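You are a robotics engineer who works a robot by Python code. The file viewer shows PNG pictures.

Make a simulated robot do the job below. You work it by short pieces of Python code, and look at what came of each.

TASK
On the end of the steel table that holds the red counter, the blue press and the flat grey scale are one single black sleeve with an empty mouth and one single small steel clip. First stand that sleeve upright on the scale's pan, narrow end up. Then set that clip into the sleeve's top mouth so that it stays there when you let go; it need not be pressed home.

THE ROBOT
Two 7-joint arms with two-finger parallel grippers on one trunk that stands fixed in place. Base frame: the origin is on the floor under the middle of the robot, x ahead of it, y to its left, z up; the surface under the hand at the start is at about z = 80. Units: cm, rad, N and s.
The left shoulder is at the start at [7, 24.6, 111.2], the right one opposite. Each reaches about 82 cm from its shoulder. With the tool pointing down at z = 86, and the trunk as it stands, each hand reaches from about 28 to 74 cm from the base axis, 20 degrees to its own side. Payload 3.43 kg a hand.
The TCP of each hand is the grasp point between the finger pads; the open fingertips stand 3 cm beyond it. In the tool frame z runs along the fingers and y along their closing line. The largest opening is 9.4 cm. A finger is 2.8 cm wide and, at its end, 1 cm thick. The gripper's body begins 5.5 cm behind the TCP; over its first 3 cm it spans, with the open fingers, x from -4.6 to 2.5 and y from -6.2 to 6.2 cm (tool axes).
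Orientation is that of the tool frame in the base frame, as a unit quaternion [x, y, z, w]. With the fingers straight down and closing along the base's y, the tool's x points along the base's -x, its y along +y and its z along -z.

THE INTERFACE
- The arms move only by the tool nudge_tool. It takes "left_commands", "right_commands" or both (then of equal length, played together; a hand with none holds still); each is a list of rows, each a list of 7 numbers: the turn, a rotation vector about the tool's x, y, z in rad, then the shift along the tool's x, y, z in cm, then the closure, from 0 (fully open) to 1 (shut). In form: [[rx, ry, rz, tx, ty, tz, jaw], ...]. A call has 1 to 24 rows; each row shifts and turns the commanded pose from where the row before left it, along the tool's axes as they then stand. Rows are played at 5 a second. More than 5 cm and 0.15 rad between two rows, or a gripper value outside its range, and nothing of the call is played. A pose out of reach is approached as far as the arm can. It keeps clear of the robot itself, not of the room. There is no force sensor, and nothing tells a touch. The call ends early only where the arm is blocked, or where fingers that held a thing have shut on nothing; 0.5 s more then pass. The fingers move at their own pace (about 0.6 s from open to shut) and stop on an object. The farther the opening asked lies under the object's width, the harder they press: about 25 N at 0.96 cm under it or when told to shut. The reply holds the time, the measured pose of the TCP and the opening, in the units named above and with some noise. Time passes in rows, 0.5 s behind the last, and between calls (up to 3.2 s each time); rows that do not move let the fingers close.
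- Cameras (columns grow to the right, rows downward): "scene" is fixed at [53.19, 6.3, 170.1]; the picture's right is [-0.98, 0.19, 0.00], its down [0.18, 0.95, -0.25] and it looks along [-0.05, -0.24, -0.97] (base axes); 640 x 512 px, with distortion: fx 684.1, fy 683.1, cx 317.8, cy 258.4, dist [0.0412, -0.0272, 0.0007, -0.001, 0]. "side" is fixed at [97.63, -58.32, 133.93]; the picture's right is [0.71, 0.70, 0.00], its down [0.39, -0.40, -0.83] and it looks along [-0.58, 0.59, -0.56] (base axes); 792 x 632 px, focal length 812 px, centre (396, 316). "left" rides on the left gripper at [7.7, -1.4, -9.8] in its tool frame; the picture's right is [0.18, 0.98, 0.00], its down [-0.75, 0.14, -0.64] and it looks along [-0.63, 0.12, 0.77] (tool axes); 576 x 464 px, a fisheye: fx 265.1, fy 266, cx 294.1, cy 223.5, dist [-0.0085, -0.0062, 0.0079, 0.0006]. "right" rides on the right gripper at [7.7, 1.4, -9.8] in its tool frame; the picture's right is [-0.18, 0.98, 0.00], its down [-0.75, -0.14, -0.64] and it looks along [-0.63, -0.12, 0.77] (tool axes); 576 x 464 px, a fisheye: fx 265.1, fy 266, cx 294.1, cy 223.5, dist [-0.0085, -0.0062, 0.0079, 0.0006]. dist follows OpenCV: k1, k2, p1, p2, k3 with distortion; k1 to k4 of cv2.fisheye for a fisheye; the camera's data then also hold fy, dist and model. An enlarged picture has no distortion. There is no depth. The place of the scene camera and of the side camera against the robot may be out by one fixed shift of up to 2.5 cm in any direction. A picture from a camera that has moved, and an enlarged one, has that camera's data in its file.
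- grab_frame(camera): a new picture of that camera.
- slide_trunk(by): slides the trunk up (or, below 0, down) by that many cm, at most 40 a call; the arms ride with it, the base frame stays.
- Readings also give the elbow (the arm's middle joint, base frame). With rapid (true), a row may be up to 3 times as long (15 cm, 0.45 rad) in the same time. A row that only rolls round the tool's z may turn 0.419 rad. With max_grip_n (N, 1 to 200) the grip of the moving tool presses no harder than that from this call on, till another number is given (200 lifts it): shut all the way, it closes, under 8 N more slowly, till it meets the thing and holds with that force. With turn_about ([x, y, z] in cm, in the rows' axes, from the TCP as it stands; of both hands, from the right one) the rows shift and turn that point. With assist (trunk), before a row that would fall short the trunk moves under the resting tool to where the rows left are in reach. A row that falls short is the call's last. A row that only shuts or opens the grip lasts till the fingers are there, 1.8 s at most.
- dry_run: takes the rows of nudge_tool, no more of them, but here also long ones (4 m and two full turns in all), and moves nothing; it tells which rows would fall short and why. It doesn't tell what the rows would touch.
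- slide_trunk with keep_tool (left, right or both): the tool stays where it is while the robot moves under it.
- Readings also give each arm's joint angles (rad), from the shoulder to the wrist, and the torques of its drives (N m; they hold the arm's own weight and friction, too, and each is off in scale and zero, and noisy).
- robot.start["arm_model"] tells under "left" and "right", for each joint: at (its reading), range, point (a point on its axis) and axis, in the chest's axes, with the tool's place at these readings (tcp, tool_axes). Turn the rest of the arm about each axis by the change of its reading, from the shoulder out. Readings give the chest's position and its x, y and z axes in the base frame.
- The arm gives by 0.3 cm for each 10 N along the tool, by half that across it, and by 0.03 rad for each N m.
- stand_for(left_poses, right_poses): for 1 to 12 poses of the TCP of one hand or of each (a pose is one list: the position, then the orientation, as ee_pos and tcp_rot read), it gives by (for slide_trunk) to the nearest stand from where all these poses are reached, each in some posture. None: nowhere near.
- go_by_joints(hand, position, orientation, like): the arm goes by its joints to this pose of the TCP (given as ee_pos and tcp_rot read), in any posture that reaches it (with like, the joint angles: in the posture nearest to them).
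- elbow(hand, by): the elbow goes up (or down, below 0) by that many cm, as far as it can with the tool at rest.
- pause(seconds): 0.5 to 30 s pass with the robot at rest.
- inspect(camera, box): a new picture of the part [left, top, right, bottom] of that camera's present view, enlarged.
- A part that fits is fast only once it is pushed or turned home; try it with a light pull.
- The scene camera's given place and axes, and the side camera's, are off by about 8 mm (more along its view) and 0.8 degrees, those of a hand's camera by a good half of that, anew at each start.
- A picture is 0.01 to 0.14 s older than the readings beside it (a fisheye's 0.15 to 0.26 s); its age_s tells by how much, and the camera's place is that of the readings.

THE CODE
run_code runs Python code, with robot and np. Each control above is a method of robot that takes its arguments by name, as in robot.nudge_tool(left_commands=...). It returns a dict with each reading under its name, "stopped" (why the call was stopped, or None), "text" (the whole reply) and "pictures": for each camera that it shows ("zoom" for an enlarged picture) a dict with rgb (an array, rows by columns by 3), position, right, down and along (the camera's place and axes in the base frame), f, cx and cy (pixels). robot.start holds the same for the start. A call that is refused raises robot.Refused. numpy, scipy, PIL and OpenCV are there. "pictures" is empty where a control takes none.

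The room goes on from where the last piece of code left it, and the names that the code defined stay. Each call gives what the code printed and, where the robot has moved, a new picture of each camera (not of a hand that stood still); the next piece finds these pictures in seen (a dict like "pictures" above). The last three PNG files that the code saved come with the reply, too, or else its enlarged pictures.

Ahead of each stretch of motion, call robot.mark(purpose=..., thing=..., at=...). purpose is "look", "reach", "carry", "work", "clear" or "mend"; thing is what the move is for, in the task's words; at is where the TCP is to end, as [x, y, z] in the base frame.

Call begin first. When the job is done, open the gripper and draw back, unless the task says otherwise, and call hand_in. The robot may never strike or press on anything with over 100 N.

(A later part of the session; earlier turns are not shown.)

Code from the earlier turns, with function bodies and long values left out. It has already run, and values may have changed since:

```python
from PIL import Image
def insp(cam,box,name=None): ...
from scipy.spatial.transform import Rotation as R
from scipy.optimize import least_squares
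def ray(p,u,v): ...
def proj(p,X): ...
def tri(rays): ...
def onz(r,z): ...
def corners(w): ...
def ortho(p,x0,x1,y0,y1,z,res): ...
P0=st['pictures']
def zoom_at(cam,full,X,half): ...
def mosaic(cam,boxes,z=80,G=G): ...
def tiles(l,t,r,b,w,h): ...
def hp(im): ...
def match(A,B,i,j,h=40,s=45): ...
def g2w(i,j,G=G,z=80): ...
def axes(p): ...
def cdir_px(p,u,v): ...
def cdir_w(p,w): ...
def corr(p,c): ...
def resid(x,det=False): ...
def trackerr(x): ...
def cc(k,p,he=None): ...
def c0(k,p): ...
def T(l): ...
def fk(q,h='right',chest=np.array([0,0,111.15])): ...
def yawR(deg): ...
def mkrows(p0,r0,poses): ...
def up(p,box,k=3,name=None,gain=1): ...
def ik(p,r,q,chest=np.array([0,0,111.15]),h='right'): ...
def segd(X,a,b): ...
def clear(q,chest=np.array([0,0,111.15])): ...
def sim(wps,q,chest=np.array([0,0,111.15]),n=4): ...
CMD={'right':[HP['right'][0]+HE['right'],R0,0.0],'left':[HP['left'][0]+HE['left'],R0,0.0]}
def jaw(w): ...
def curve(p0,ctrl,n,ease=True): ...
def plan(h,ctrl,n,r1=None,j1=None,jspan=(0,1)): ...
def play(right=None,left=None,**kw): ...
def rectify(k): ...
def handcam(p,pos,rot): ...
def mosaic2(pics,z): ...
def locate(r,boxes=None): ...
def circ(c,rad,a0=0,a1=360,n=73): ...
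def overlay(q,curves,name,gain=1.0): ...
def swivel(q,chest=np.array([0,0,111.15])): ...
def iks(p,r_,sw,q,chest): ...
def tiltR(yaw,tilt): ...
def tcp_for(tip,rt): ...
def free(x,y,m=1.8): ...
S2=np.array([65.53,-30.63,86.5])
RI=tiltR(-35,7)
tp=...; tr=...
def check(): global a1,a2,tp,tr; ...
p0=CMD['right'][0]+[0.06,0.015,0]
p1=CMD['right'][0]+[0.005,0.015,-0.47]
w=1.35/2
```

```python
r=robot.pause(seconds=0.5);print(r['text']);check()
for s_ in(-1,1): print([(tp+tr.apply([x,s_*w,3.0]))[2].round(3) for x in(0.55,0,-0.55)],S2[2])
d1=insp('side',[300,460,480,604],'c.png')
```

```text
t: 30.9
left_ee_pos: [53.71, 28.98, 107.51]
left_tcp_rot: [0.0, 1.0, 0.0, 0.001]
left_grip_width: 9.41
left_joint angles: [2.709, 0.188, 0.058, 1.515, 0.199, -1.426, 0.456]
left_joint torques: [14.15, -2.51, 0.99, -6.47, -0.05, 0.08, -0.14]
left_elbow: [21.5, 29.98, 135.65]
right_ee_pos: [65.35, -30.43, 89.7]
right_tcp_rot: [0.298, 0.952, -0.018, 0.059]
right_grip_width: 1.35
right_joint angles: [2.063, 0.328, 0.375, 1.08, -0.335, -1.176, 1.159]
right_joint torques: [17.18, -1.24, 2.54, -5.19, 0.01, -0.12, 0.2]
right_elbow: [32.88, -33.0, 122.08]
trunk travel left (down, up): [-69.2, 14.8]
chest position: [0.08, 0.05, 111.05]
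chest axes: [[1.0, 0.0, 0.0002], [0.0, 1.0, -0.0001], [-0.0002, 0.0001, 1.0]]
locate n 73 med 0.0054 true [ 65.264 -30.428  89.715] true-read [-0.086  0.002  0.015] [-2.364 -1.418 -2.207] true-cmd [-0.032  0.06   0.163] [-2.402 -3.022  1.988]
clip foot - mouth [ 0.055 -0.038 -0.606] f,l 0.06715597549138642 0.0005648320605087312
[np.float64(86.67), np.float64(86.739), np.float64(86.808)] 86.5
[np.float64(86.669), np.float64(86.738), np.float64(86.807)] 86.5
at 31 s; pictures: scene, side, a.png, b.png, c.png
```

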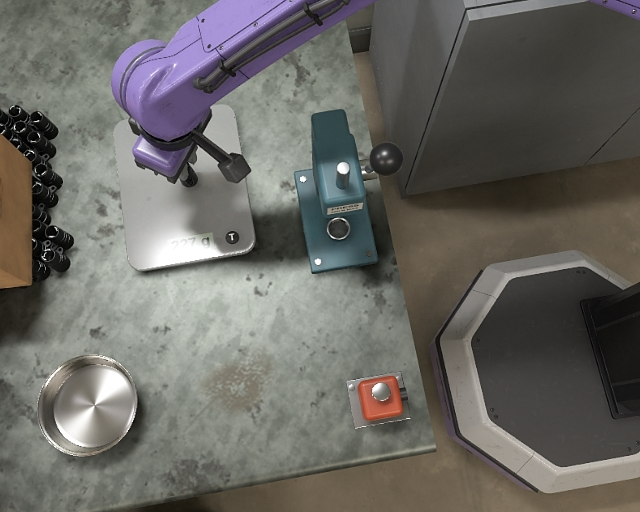

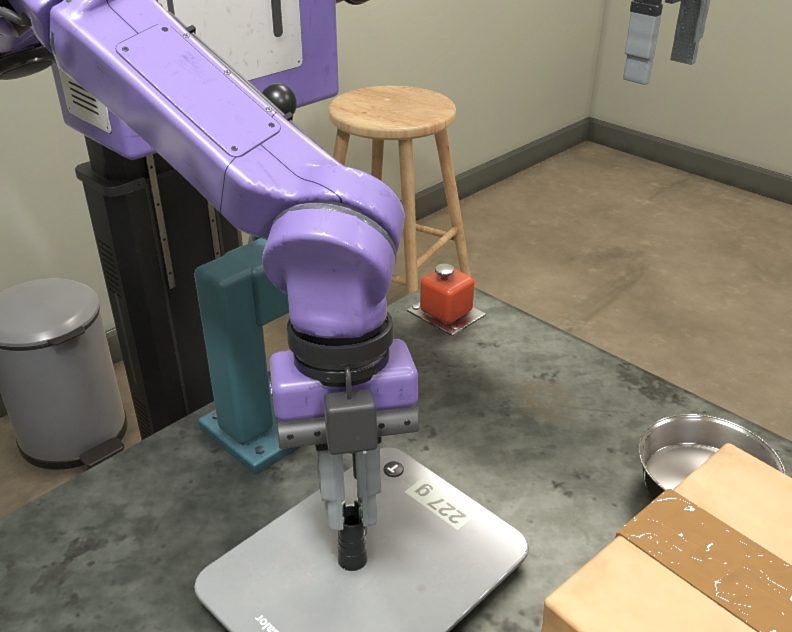

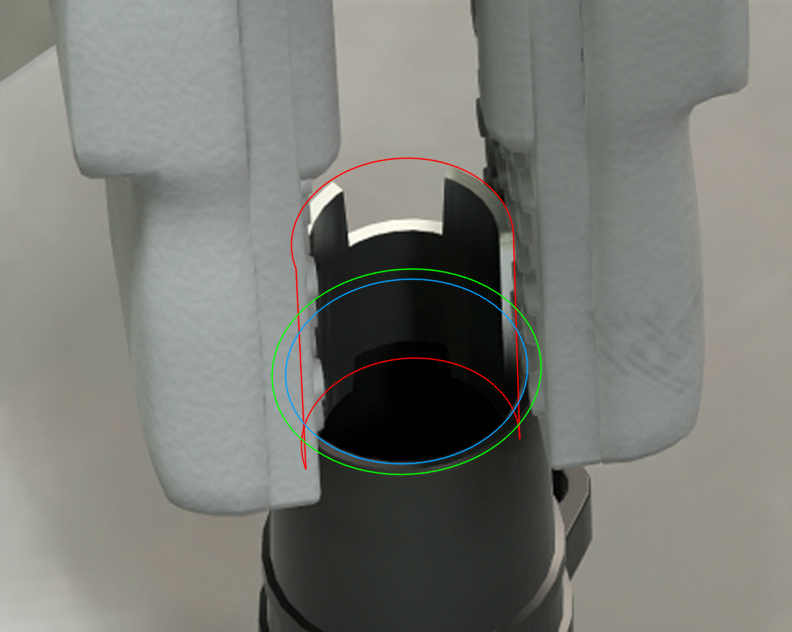

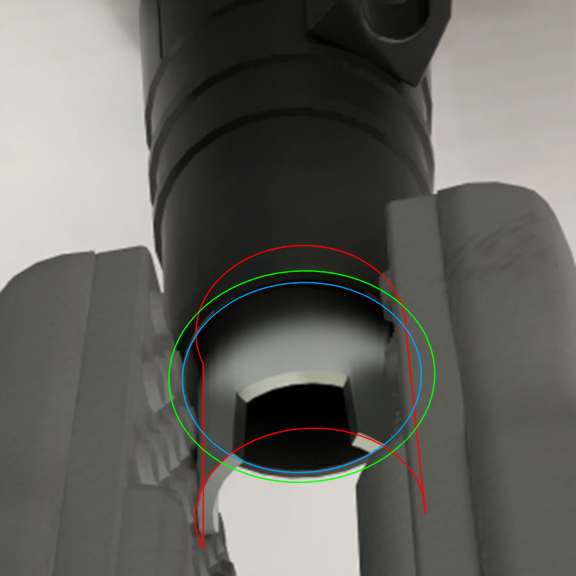

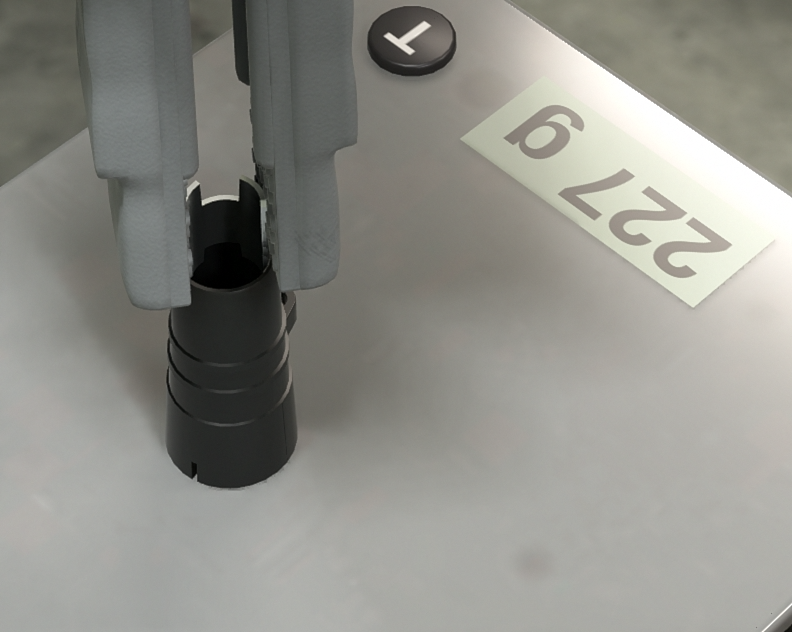

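```python
p1=CMD['right'][0]+[0,0,0.07]
robot.mark(purpose='clear',thing='steel clip',at=[float(a) for a in p1])
r=play(right=[(p1,RI,jaw(2.2)),(p1,RI,jaw(3.6))])
d0=insp('side',[315,485,385,541],'a.png');d2=insp('right',[255,130,335,210],'b.png');d1=insp('side',[300,460,480,604],'c.png')
```

```text
t: 31.9
left_ee_pos: [53.75, 28.97, 107.49]
left_tcp_rot: [0.0, 1.0, 0.0, 0.001]
left_grip_width: 9.41
left_joint angles: [2.709, 0.188, 0.058, 1.515, 0.199, -1.426, 0.456]
left_joint torques: [14.46, -2.5, 1.11, -6.59, -0.1, 0.06, -0.11]
left_elbow: [21.5, 29.98, 135.65]
right_ee_pos: [65.43, -30.52, 89.65]
right_tcp_rot: [0.298, 0.952, -0.018, 0.059]
right_grip_width: 3.66
right_joint angles: [2.063, 0.328, 0.375, 1.079, -0.333, -1.178, 1.157]
right_joint torques: [18.5, -1.41, 2.99, -5.84, -0.08, -0.12, 0.2]
right_elbow: [32.88, -33.0, 122.08]
right joints allow a turn about the tool's z of: [2.269, -4.538]
trunk travel left (down, up): [-69.2, 14.8]
chest position: [0.12, 0.04, 111.04]
chest axes: [[1.0, 0.0, -0.0003], [0.0, 1.0, 0.0], [0.0003, 0.0, 1.0]] 
stopped None cmd [ 65.295 -30.488  89.622]
at 32 s; pictures: scene, right, side, a.png, b.png, c.png
```

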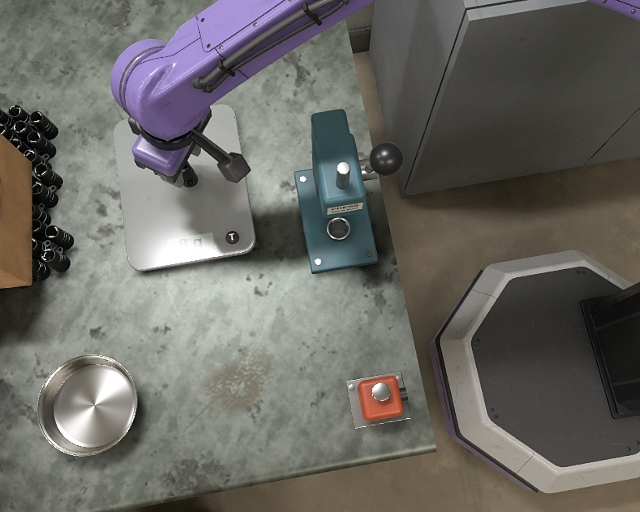

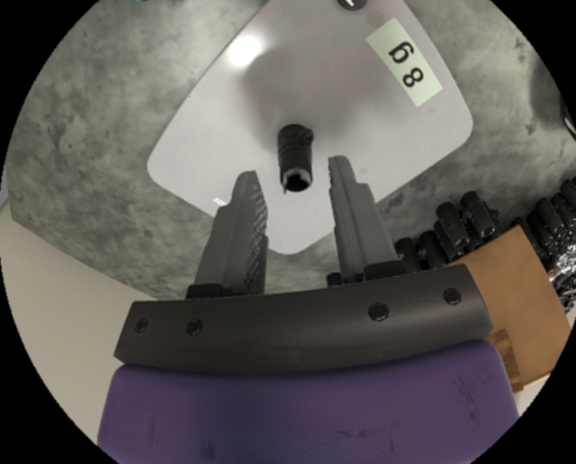

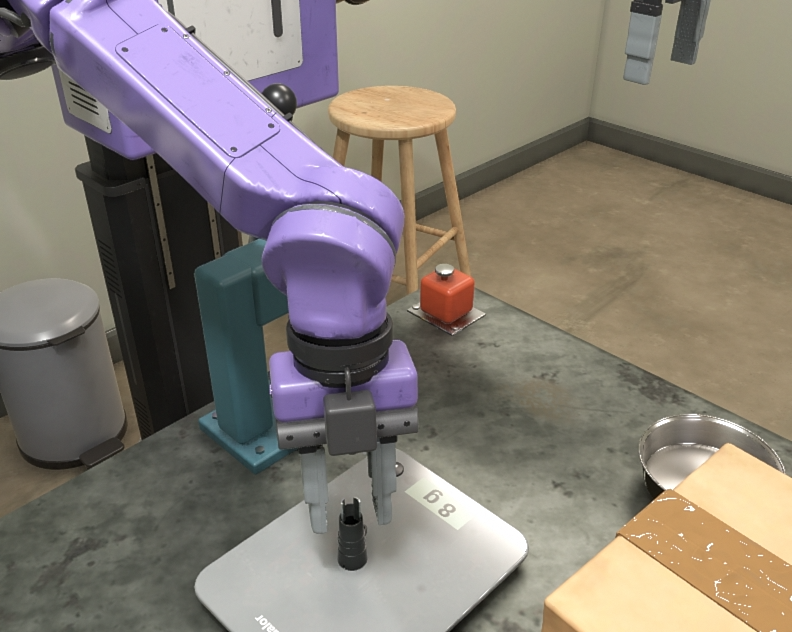

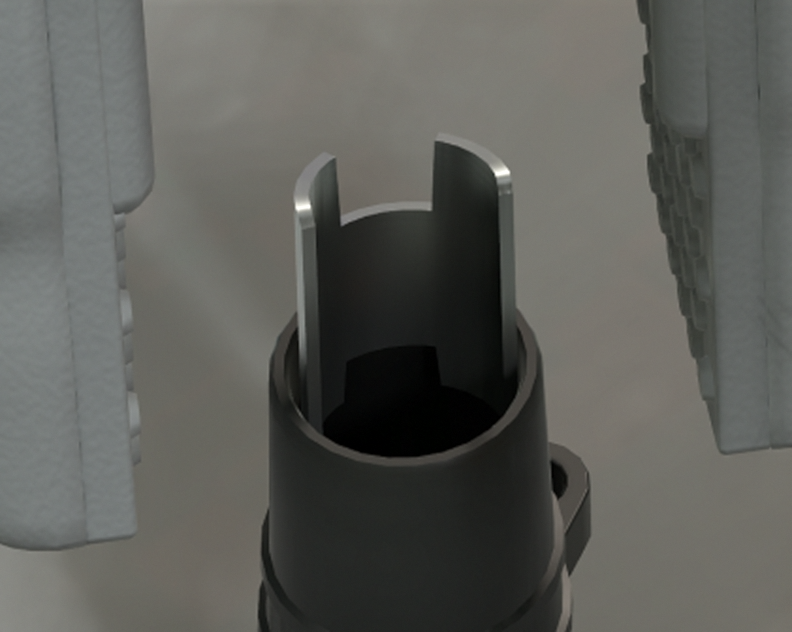

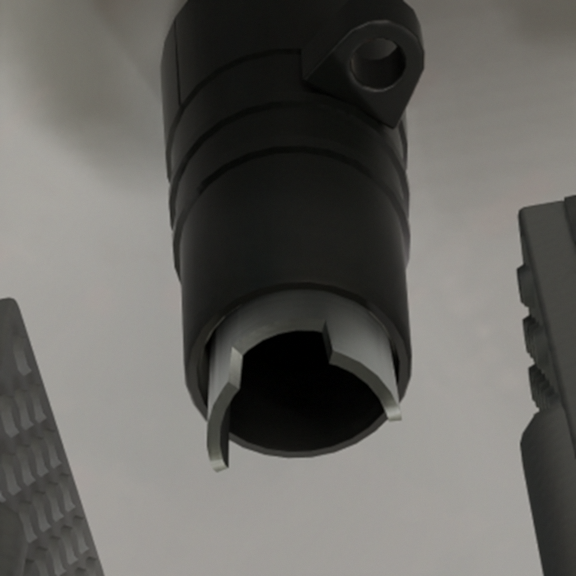

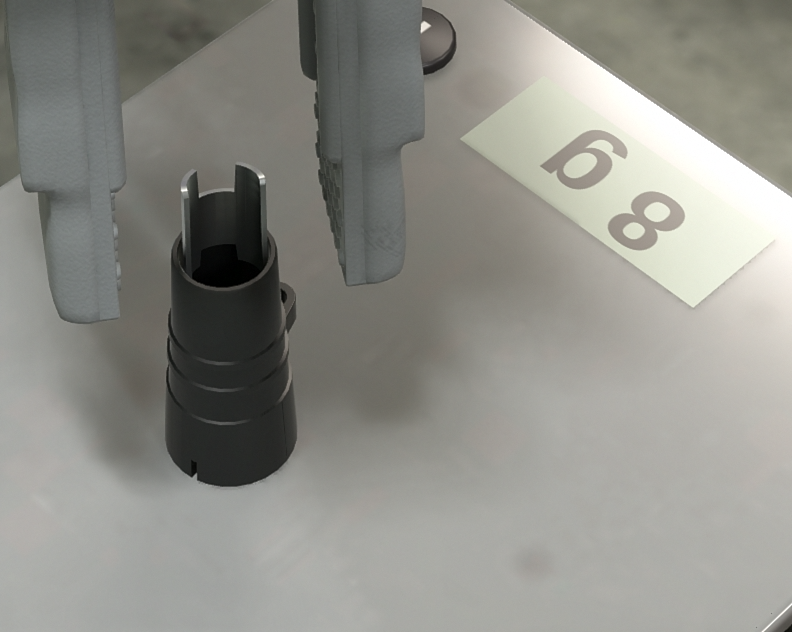

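```python
tp2,tr2=locate(r,tiles(0,0,576,300,145,145))
qs=cc('side',d0);qh=handcam(d2,tp2,tr2)
def cp(a,rad,z): return [rad*np.cos(np.radians(a)),rad*np.sin(np.radians(a)),z]
# clip frame: +x open side, z up from foot
obs=[(qs,cp(213,.725,1.9),327,152),(qs,cp(147,.725,1.9),441,133),(qs,cp(213,.625,1.33),341,226),(qs,cp(147,.625,1.33),432,211),(qs,cp(83,.675,1.86),504,178),(qs,cp(277,.675,1.86),303,208),
     (qh,cp(213,.725,1.9),234,348),(qh,cp(147,.725,1.9),333,352),(qh,cp(83,.675,1.86),394,417),(qh,cp(277,.675,1.86),219,466),(qh,cp(147,.625,1.33),323,333)]
def fc(x):
    Rc=R.from_rotvec([x[3],x[4],0])*R.from_euler('z',x[5])
    return np.concatenate([proj(q,x[:3]+Rc.apply(P))[0]-[u,v] for q,P,u,v in obs])
s2_=least_squares(fc,np.r_[S2-[0,0,.6],0,0,np.radians(-35)]);x=s2_.x
Rc=R.from_rotvec([x[3],x[4],0])*R.from_euler('z',x[5])
print(s2_.fun.round(1),x[:3]-S2,'tilt',np.degrees(np.hypot(x[3],x[4])),np.degrees(x[5]))
for a in(85,115,147,213,245,275):
    P=x[:3]+Rc.apply(cp(a,.725,0))-S2;print(a,P,np.hypot(*P[:2]).round(3))
```

```text
locate n 71 med 0.0068 true [ 65.277 -30.516  89.713] true-read [-0.153  0.004  0.063] [-1.96  -0.471 -1.964] true-cmd [-0.019 -0.028  0.091] [-1.996 -2.076  2.231]
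[ -1.7  -5.1   1.3  -1.8  -1.9   3.2   7.8   4.5  -1.4   1.3  -1.   -1.6
  -6.5  18.5   2.1 -11.1  -0.7   2.3  -3.6  -5.6   5.7  -4.2] [ 0.094 -0.065 -0.546] tilt 18.735263428862854 -31.920998638769206
85 [ 0.532  0.513 -0.56 ] 0.739
115 [ 0.198  0.641 -0.675] 0.671
147 [-0.187  0.569 -0.758] 0.599
213 [-0.609 -0.097 -0.72 ] 0.617
245 [-0.505 -0.468 -0.612] 0.688
275 [-0.241 -0.706 -0.491] 0.746
at 32 s; pictures: 245_zoom.png, 246_zoom.png, 247_zoom.png
```

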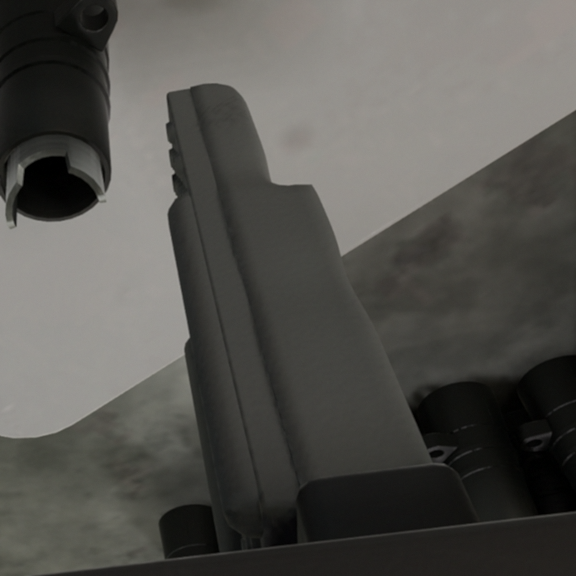

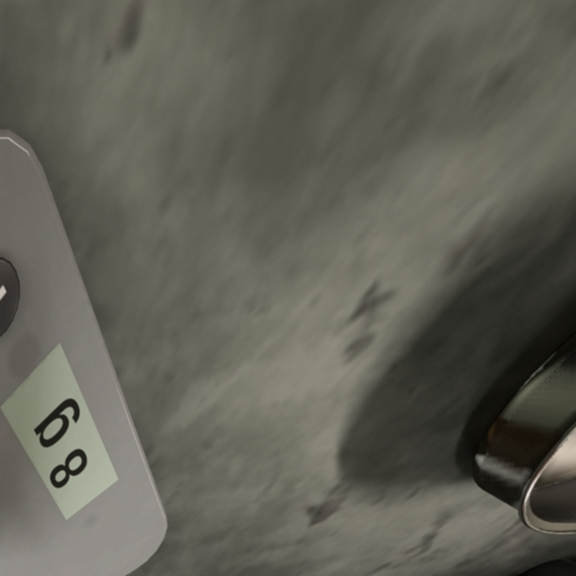

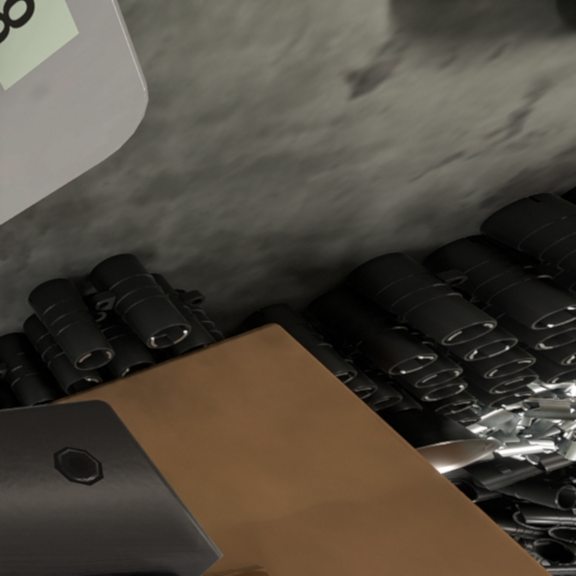

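```python
r=robot.pause(seconds=1.0)
tp2,tr2=locate(r,tiles(0,0,576,300,145,145))
d0=insp('side',[315,485,385,541]);d2=insp('right',[255,130,335,210])
qs=up(cc('side',d0),[260,110,560,480],3,'a.png',1.8);qh=up(handcam(d2,tp2,tr2),[170,260,430,490],4,'b.png',1.8)
d3=insp('scene',[157,150,217,198],'c.png')
```

```text
locate n 68 med 0.006 true [ 65.295 -30.509  89.696] true-read [-0.115  0.011  0.036] [-1.747  0.032 -1.404] true-cmd [-0.    -0.02   0.074] [-1.781 -1.573  2.79 ]
at 33 s; pictures: scene, side, a.png, b.png, c.png
```

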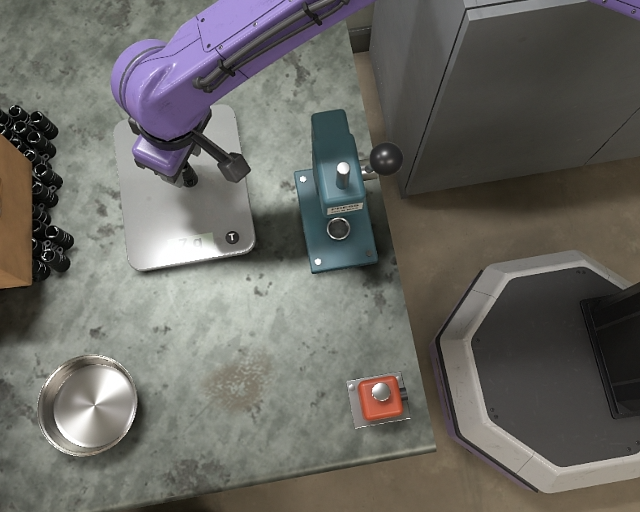

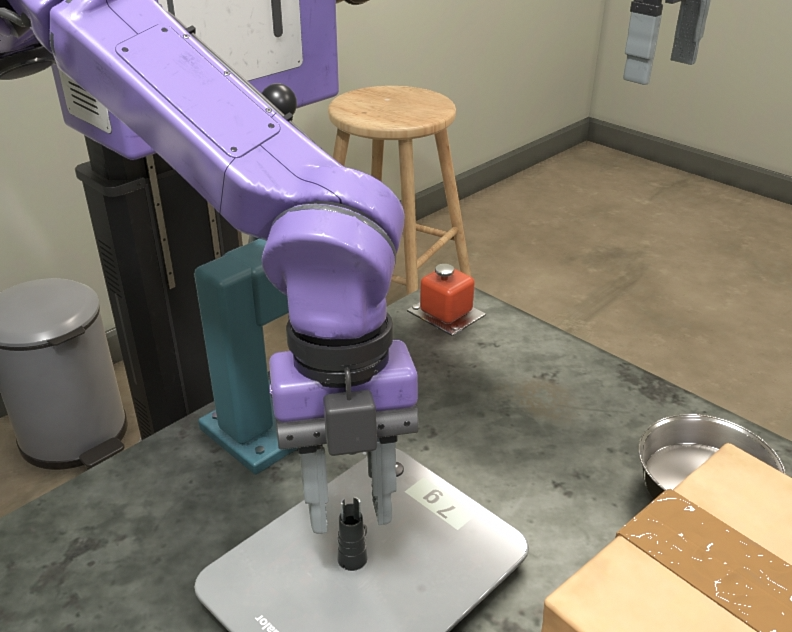

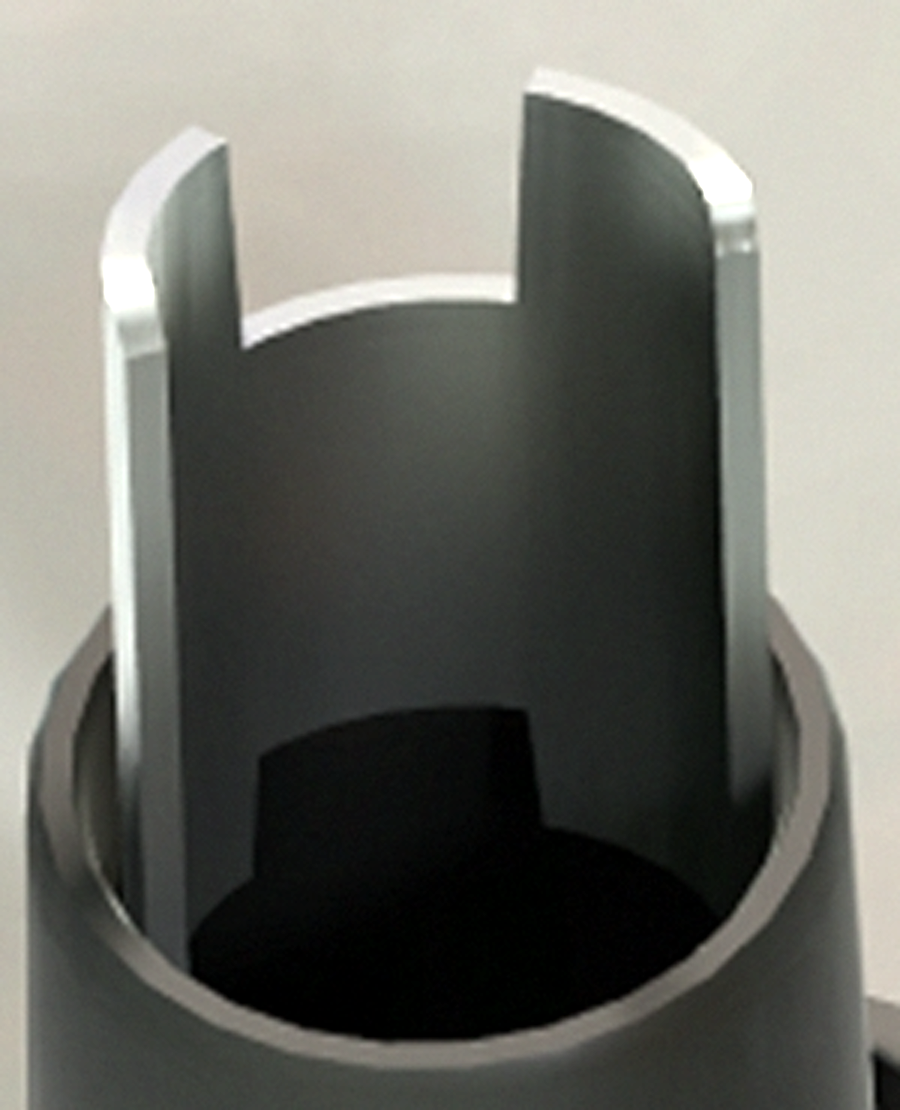

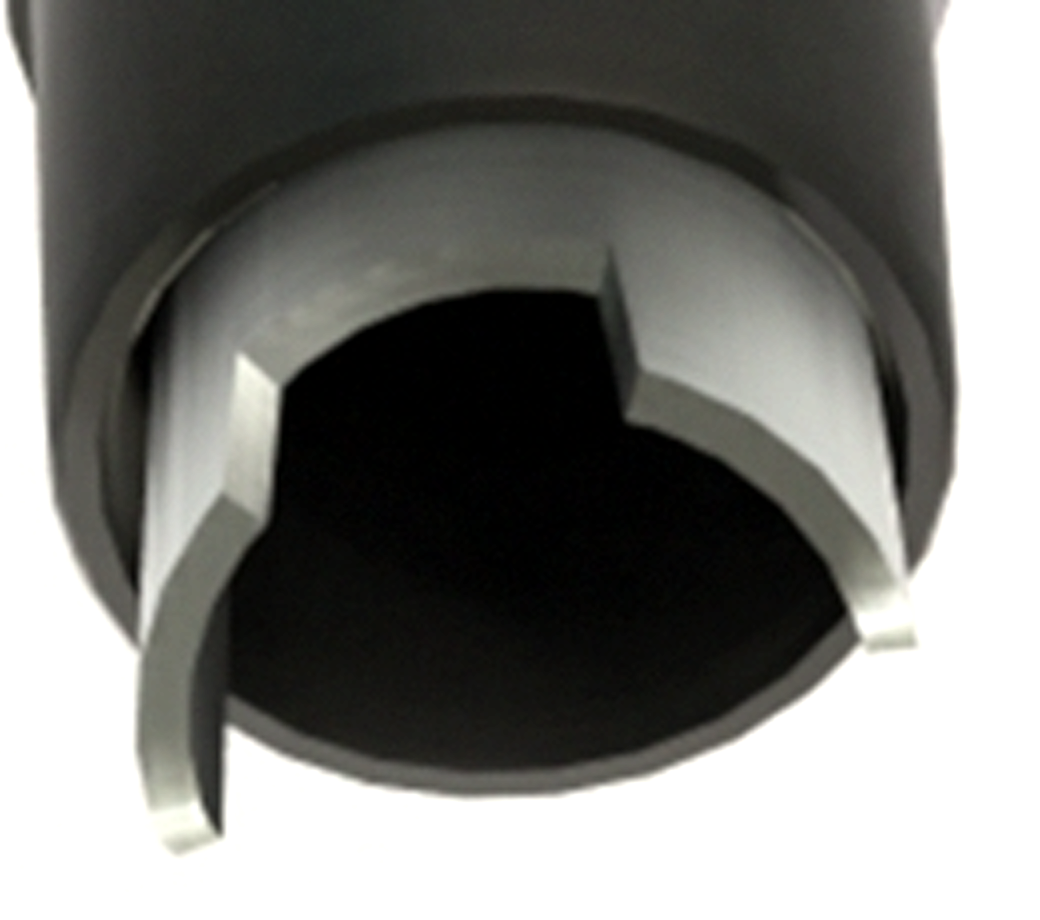

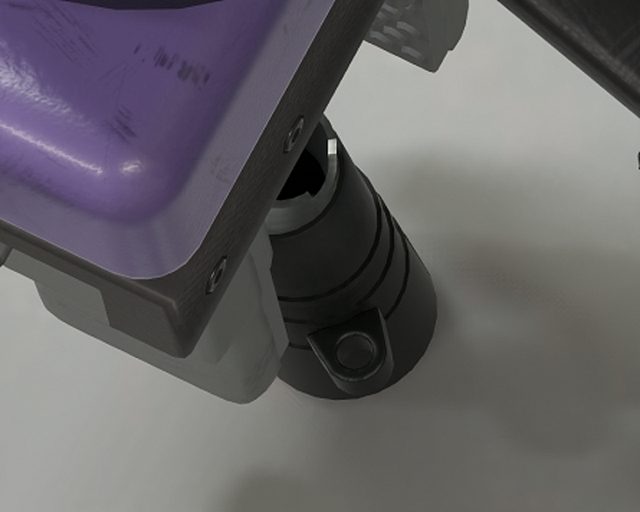

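```python
pairs={'oL':((197,126),(221,492)),'iL':((227,145),(268,523)),'oR':((536,66),(639,368)),'iR':((524,92),(626,418)),'nL':((243,350),(281,384)),'nR':((517,302),(598,294)),'tL':((166,350),(222,835)),'tR':((719,253),(868,652))}
PT={}
for k,(a,b) in pairs.items():
    X,e=tri([ray(qs,*a),ray(qh,*b)]);PT[k]=X;print(k,X-S2,e)
v=(PT['iL']+PT['iR']-PT['nL']-PT['nR'])/2;print(v,np.linalg.norm(v),np.degrees(np.arccos(v[2]/np.linalg.norm(v))))
def fc(x):
    Rc=R.from_rotvec([x[3],x[4],0])*R.from_euler('z',x[5]);zn,zb,zt=x[6:9]
    mod={'oL':cp(213,.725,1.9),'iL':cp(213,.625,1.9),'oR':cp(147,.725,1.9),'iR':cp(147,.625,1.9),'nL':cp(210,.625,zn),'nR':cp(150,.625,zn),'tL':cp(279,.625,zt),'tR':cp(81,.625,zt)}
    o=[]
    for k,(a,b) in pairs.items():
        X=x[:3]+Rc.apply(mod[k]);o+=[proj(qs,X)[0]-a,proj(qh,X)[0]-b+x[9:11]]
    for P,a in[(cp(210,.625,zb),(260,757)),(cp(150,.625,zb),(528,710)),(cp(212,.625,0),(254,878)),(cp(148,.625,0),(543,826))]: o.append(proj(qs,x[:3]+Rc.apply(P))[0]-a)
    return np.r_[np.concatenate(o),(x[9:11]-[-10,0])/3]
s2_=least_squares(fc,np.r_[S2-[0,0,.6],0,0,np.radians(-35),1.35,0.35,1.75,0,0]);x=s2_.x
Rc=R.from_rotvec([x[3],x[4],0])*R.from_euler('z',x[5])
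print(s2_.fun.round(0),x[:3]-S2,'tilt',np.degrees(np.hypot(x[3],x[4])),np.degrees(x[3:6]),x[6:])
for a in(90,115,147,213,245,270):
    P=x[:3]+Rc.apply(cp(a,.725,0))-S2;print(a,P,np.hypot(*P[:2]).round(3))
```

```text
oL [-1.001  0.232  1.134] [0.01, 0.01]
iL [-0.901  0.239  1.144] [0.0, 0.0]
oR [-0.629  0.912  1.09 ] [0.0, 0.0]
iR [-0.577  0.829  1.108] [0.0, 0.0]
nL [-0.812  0.185  0.606] [0.0, 0.0]
nR [-0.509  0.723  0.577] [0.0, 0.0]
tL [-0.5   -0.308  1.217] [0.0, 0.0]
tR [0.104 0.779 1.148] [0.0, 0.0]
[-0.079  0.08   0.534] 0.5460994706339682 11.891510469127132
[-5.  1. -1. -2. -2. -2. -5. -0.  4.  1.  4. -2.  1. -1.  1. -2.  0.  0.
 -4.  3.  0.  1.  2. -2.  3.  0.  4.  2. -2.  2. -2.  2. -2.  1.  2. -1.
  1. -1.  0. -1.  3. -1.] [ 0.05  -0.02  -0.588] tilt 14.091689891871814 [ -9.514 -10.395 -28.628] [ 1.352  0.299  1.807 -1.6   -2.788]
90 [ 0.402  0.613 -0.63 ] 0.733
115 [ 0.106  0.694 -0.699] 0.702
147 [-0.279  0.604 -0.755] 0.665
213 [-0.662 -0.085 -0.709] 0.667
245 [-0.53  -0.453 -0.622] 0.697
270 [-0.301 -0.653 -0.546] 0.719
at 33 s; pictures: none, as the robot has not moved
```

```python
p0=CMD['right'][0];p1=p0+[-1.5,-1,14]
robot.mark(purpose='clear',thing='steel clip',at=[float(a) for a in p1])
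r=play(right=plan('right',[p0+[0,0,7],p1],8,j1=0.0),max_grip_n=200)
d0=insp('side',[315,485,385,541],'a.png');d1=insp('side',[280,440,520,632],'b.png')
Image.fromarray(np.hstack([P0['side']['rgb'],r['pictures']['side']['rgb'] if 'side' in r['pictures'] else robot.grab_frame(camera='side')['pictures']['side']['rgb']])).save('c.png')
```

```text
t: 34.9
left_ee_pos: [53.74, 28.97, 107.49]
left_tcp_rot: [0.0, 1.0, 0.0, 0.001]
left_grip_width: 9.41
left_joint angles: [2.707, 0.188, 0.056, 1.517, 0.197, -1.422, 0.456]
left_joint torques: [14.39, -2.21, 1.24, -6.69, -0.08, 0.04, -0.15]
left_elbow: [21.51, 29.88, 135.53]
right_ee_pos: [63.75, -31.46, 103.63]
right_tcp_rot: [0.298, 0.952, -0.018, 0.06]
right_grip_width: 9.14
right_joint angles: [2.316, 0.379, 0.412, 1.108, -0.229, -1.484, 1.237]
right_joint torques: [17.13, -2.23, 3.29, -6.26, 0.04, -0.17, 0.19]
right_elbow: [28.71, -34.15, 127.91]
right joints allow a turn about the tool's z of: [2.269, -4.712]
trunk travel left (down, up): [-69.2, 14.8]
chest position: [0.1, 0.11, 111.35]
chest axes: [[1.0, 0.0, -0.0002], [0.0, 1.0, 0.0], [0.0002, 0.0, 1.0]] 
stopped None cmd [ 63.795 -31.488 103.622]
at 35 s; pictures: scene, right, side, a.png, b.png, c.png
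```

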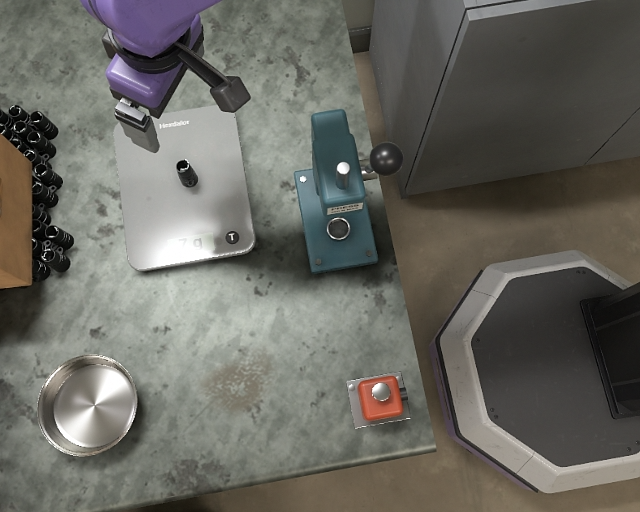

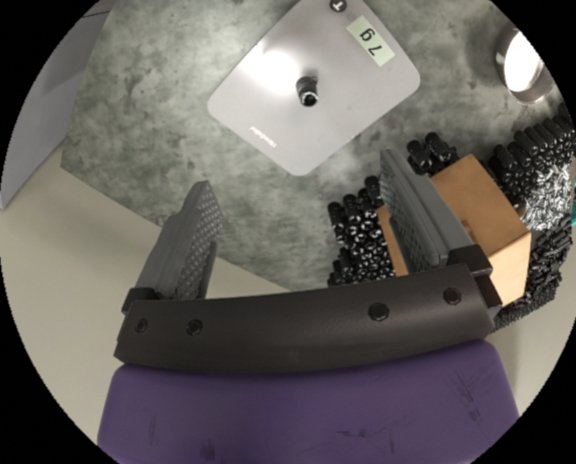

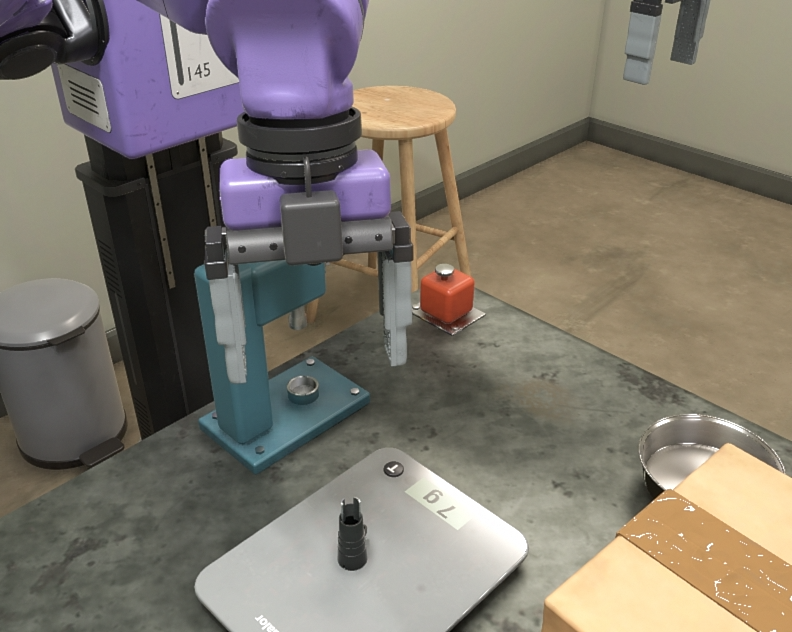

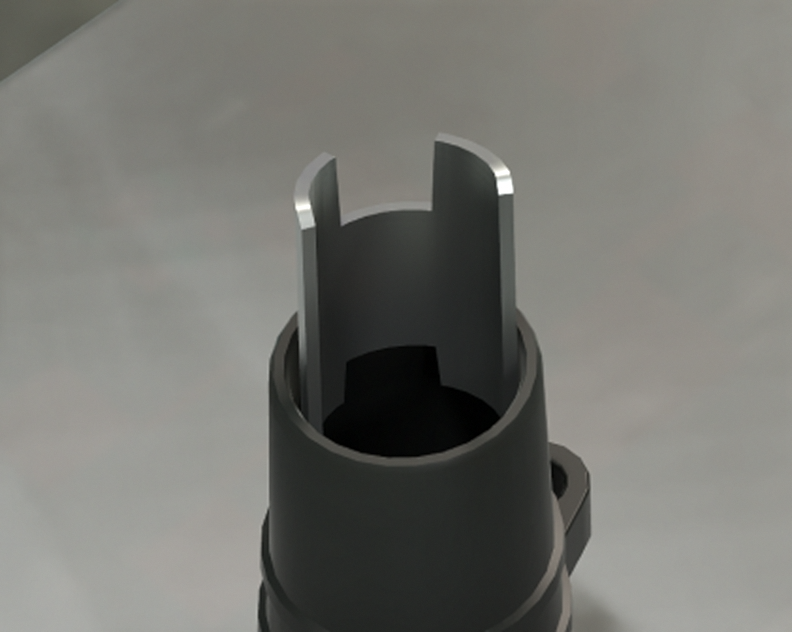

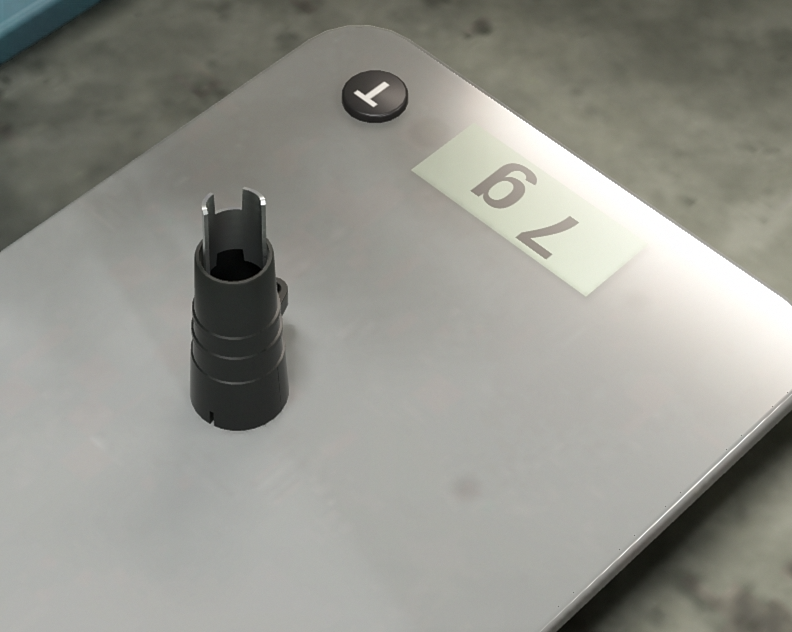

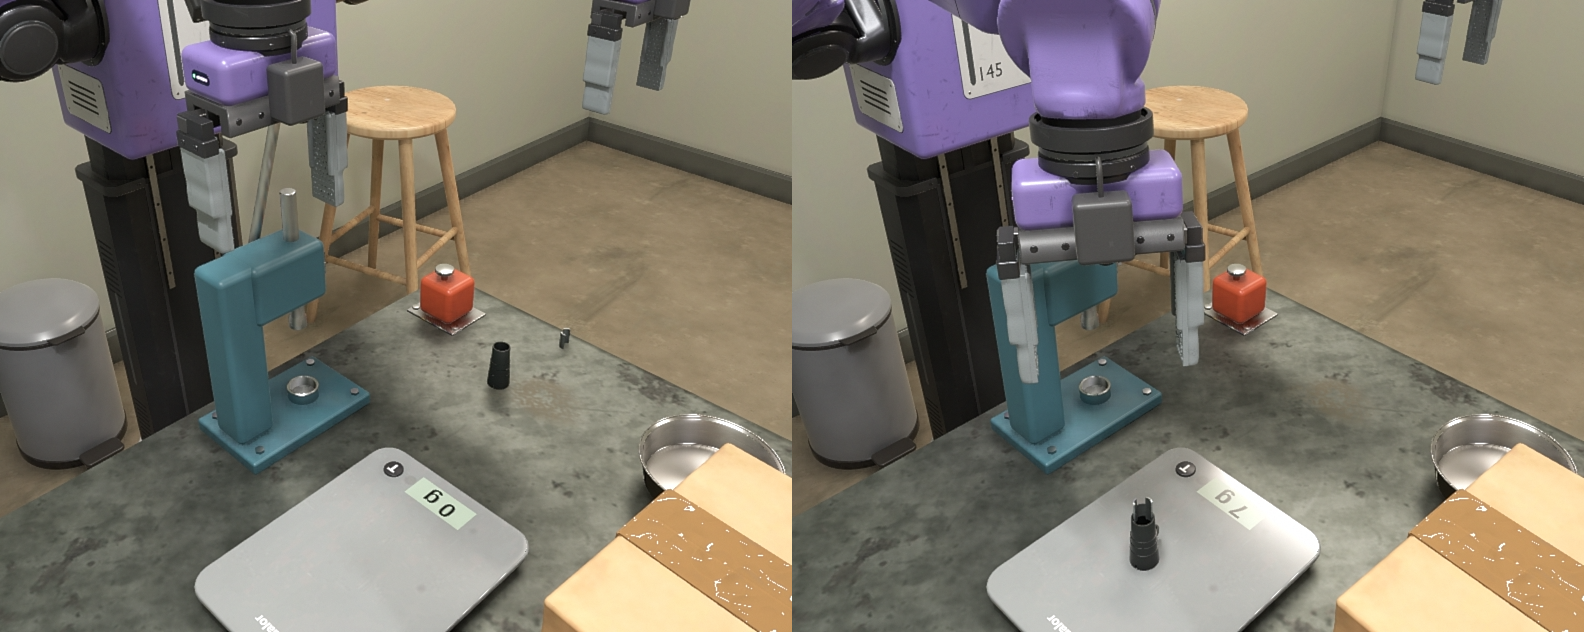

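Request:
hand_in()

```text
Handed in.
```

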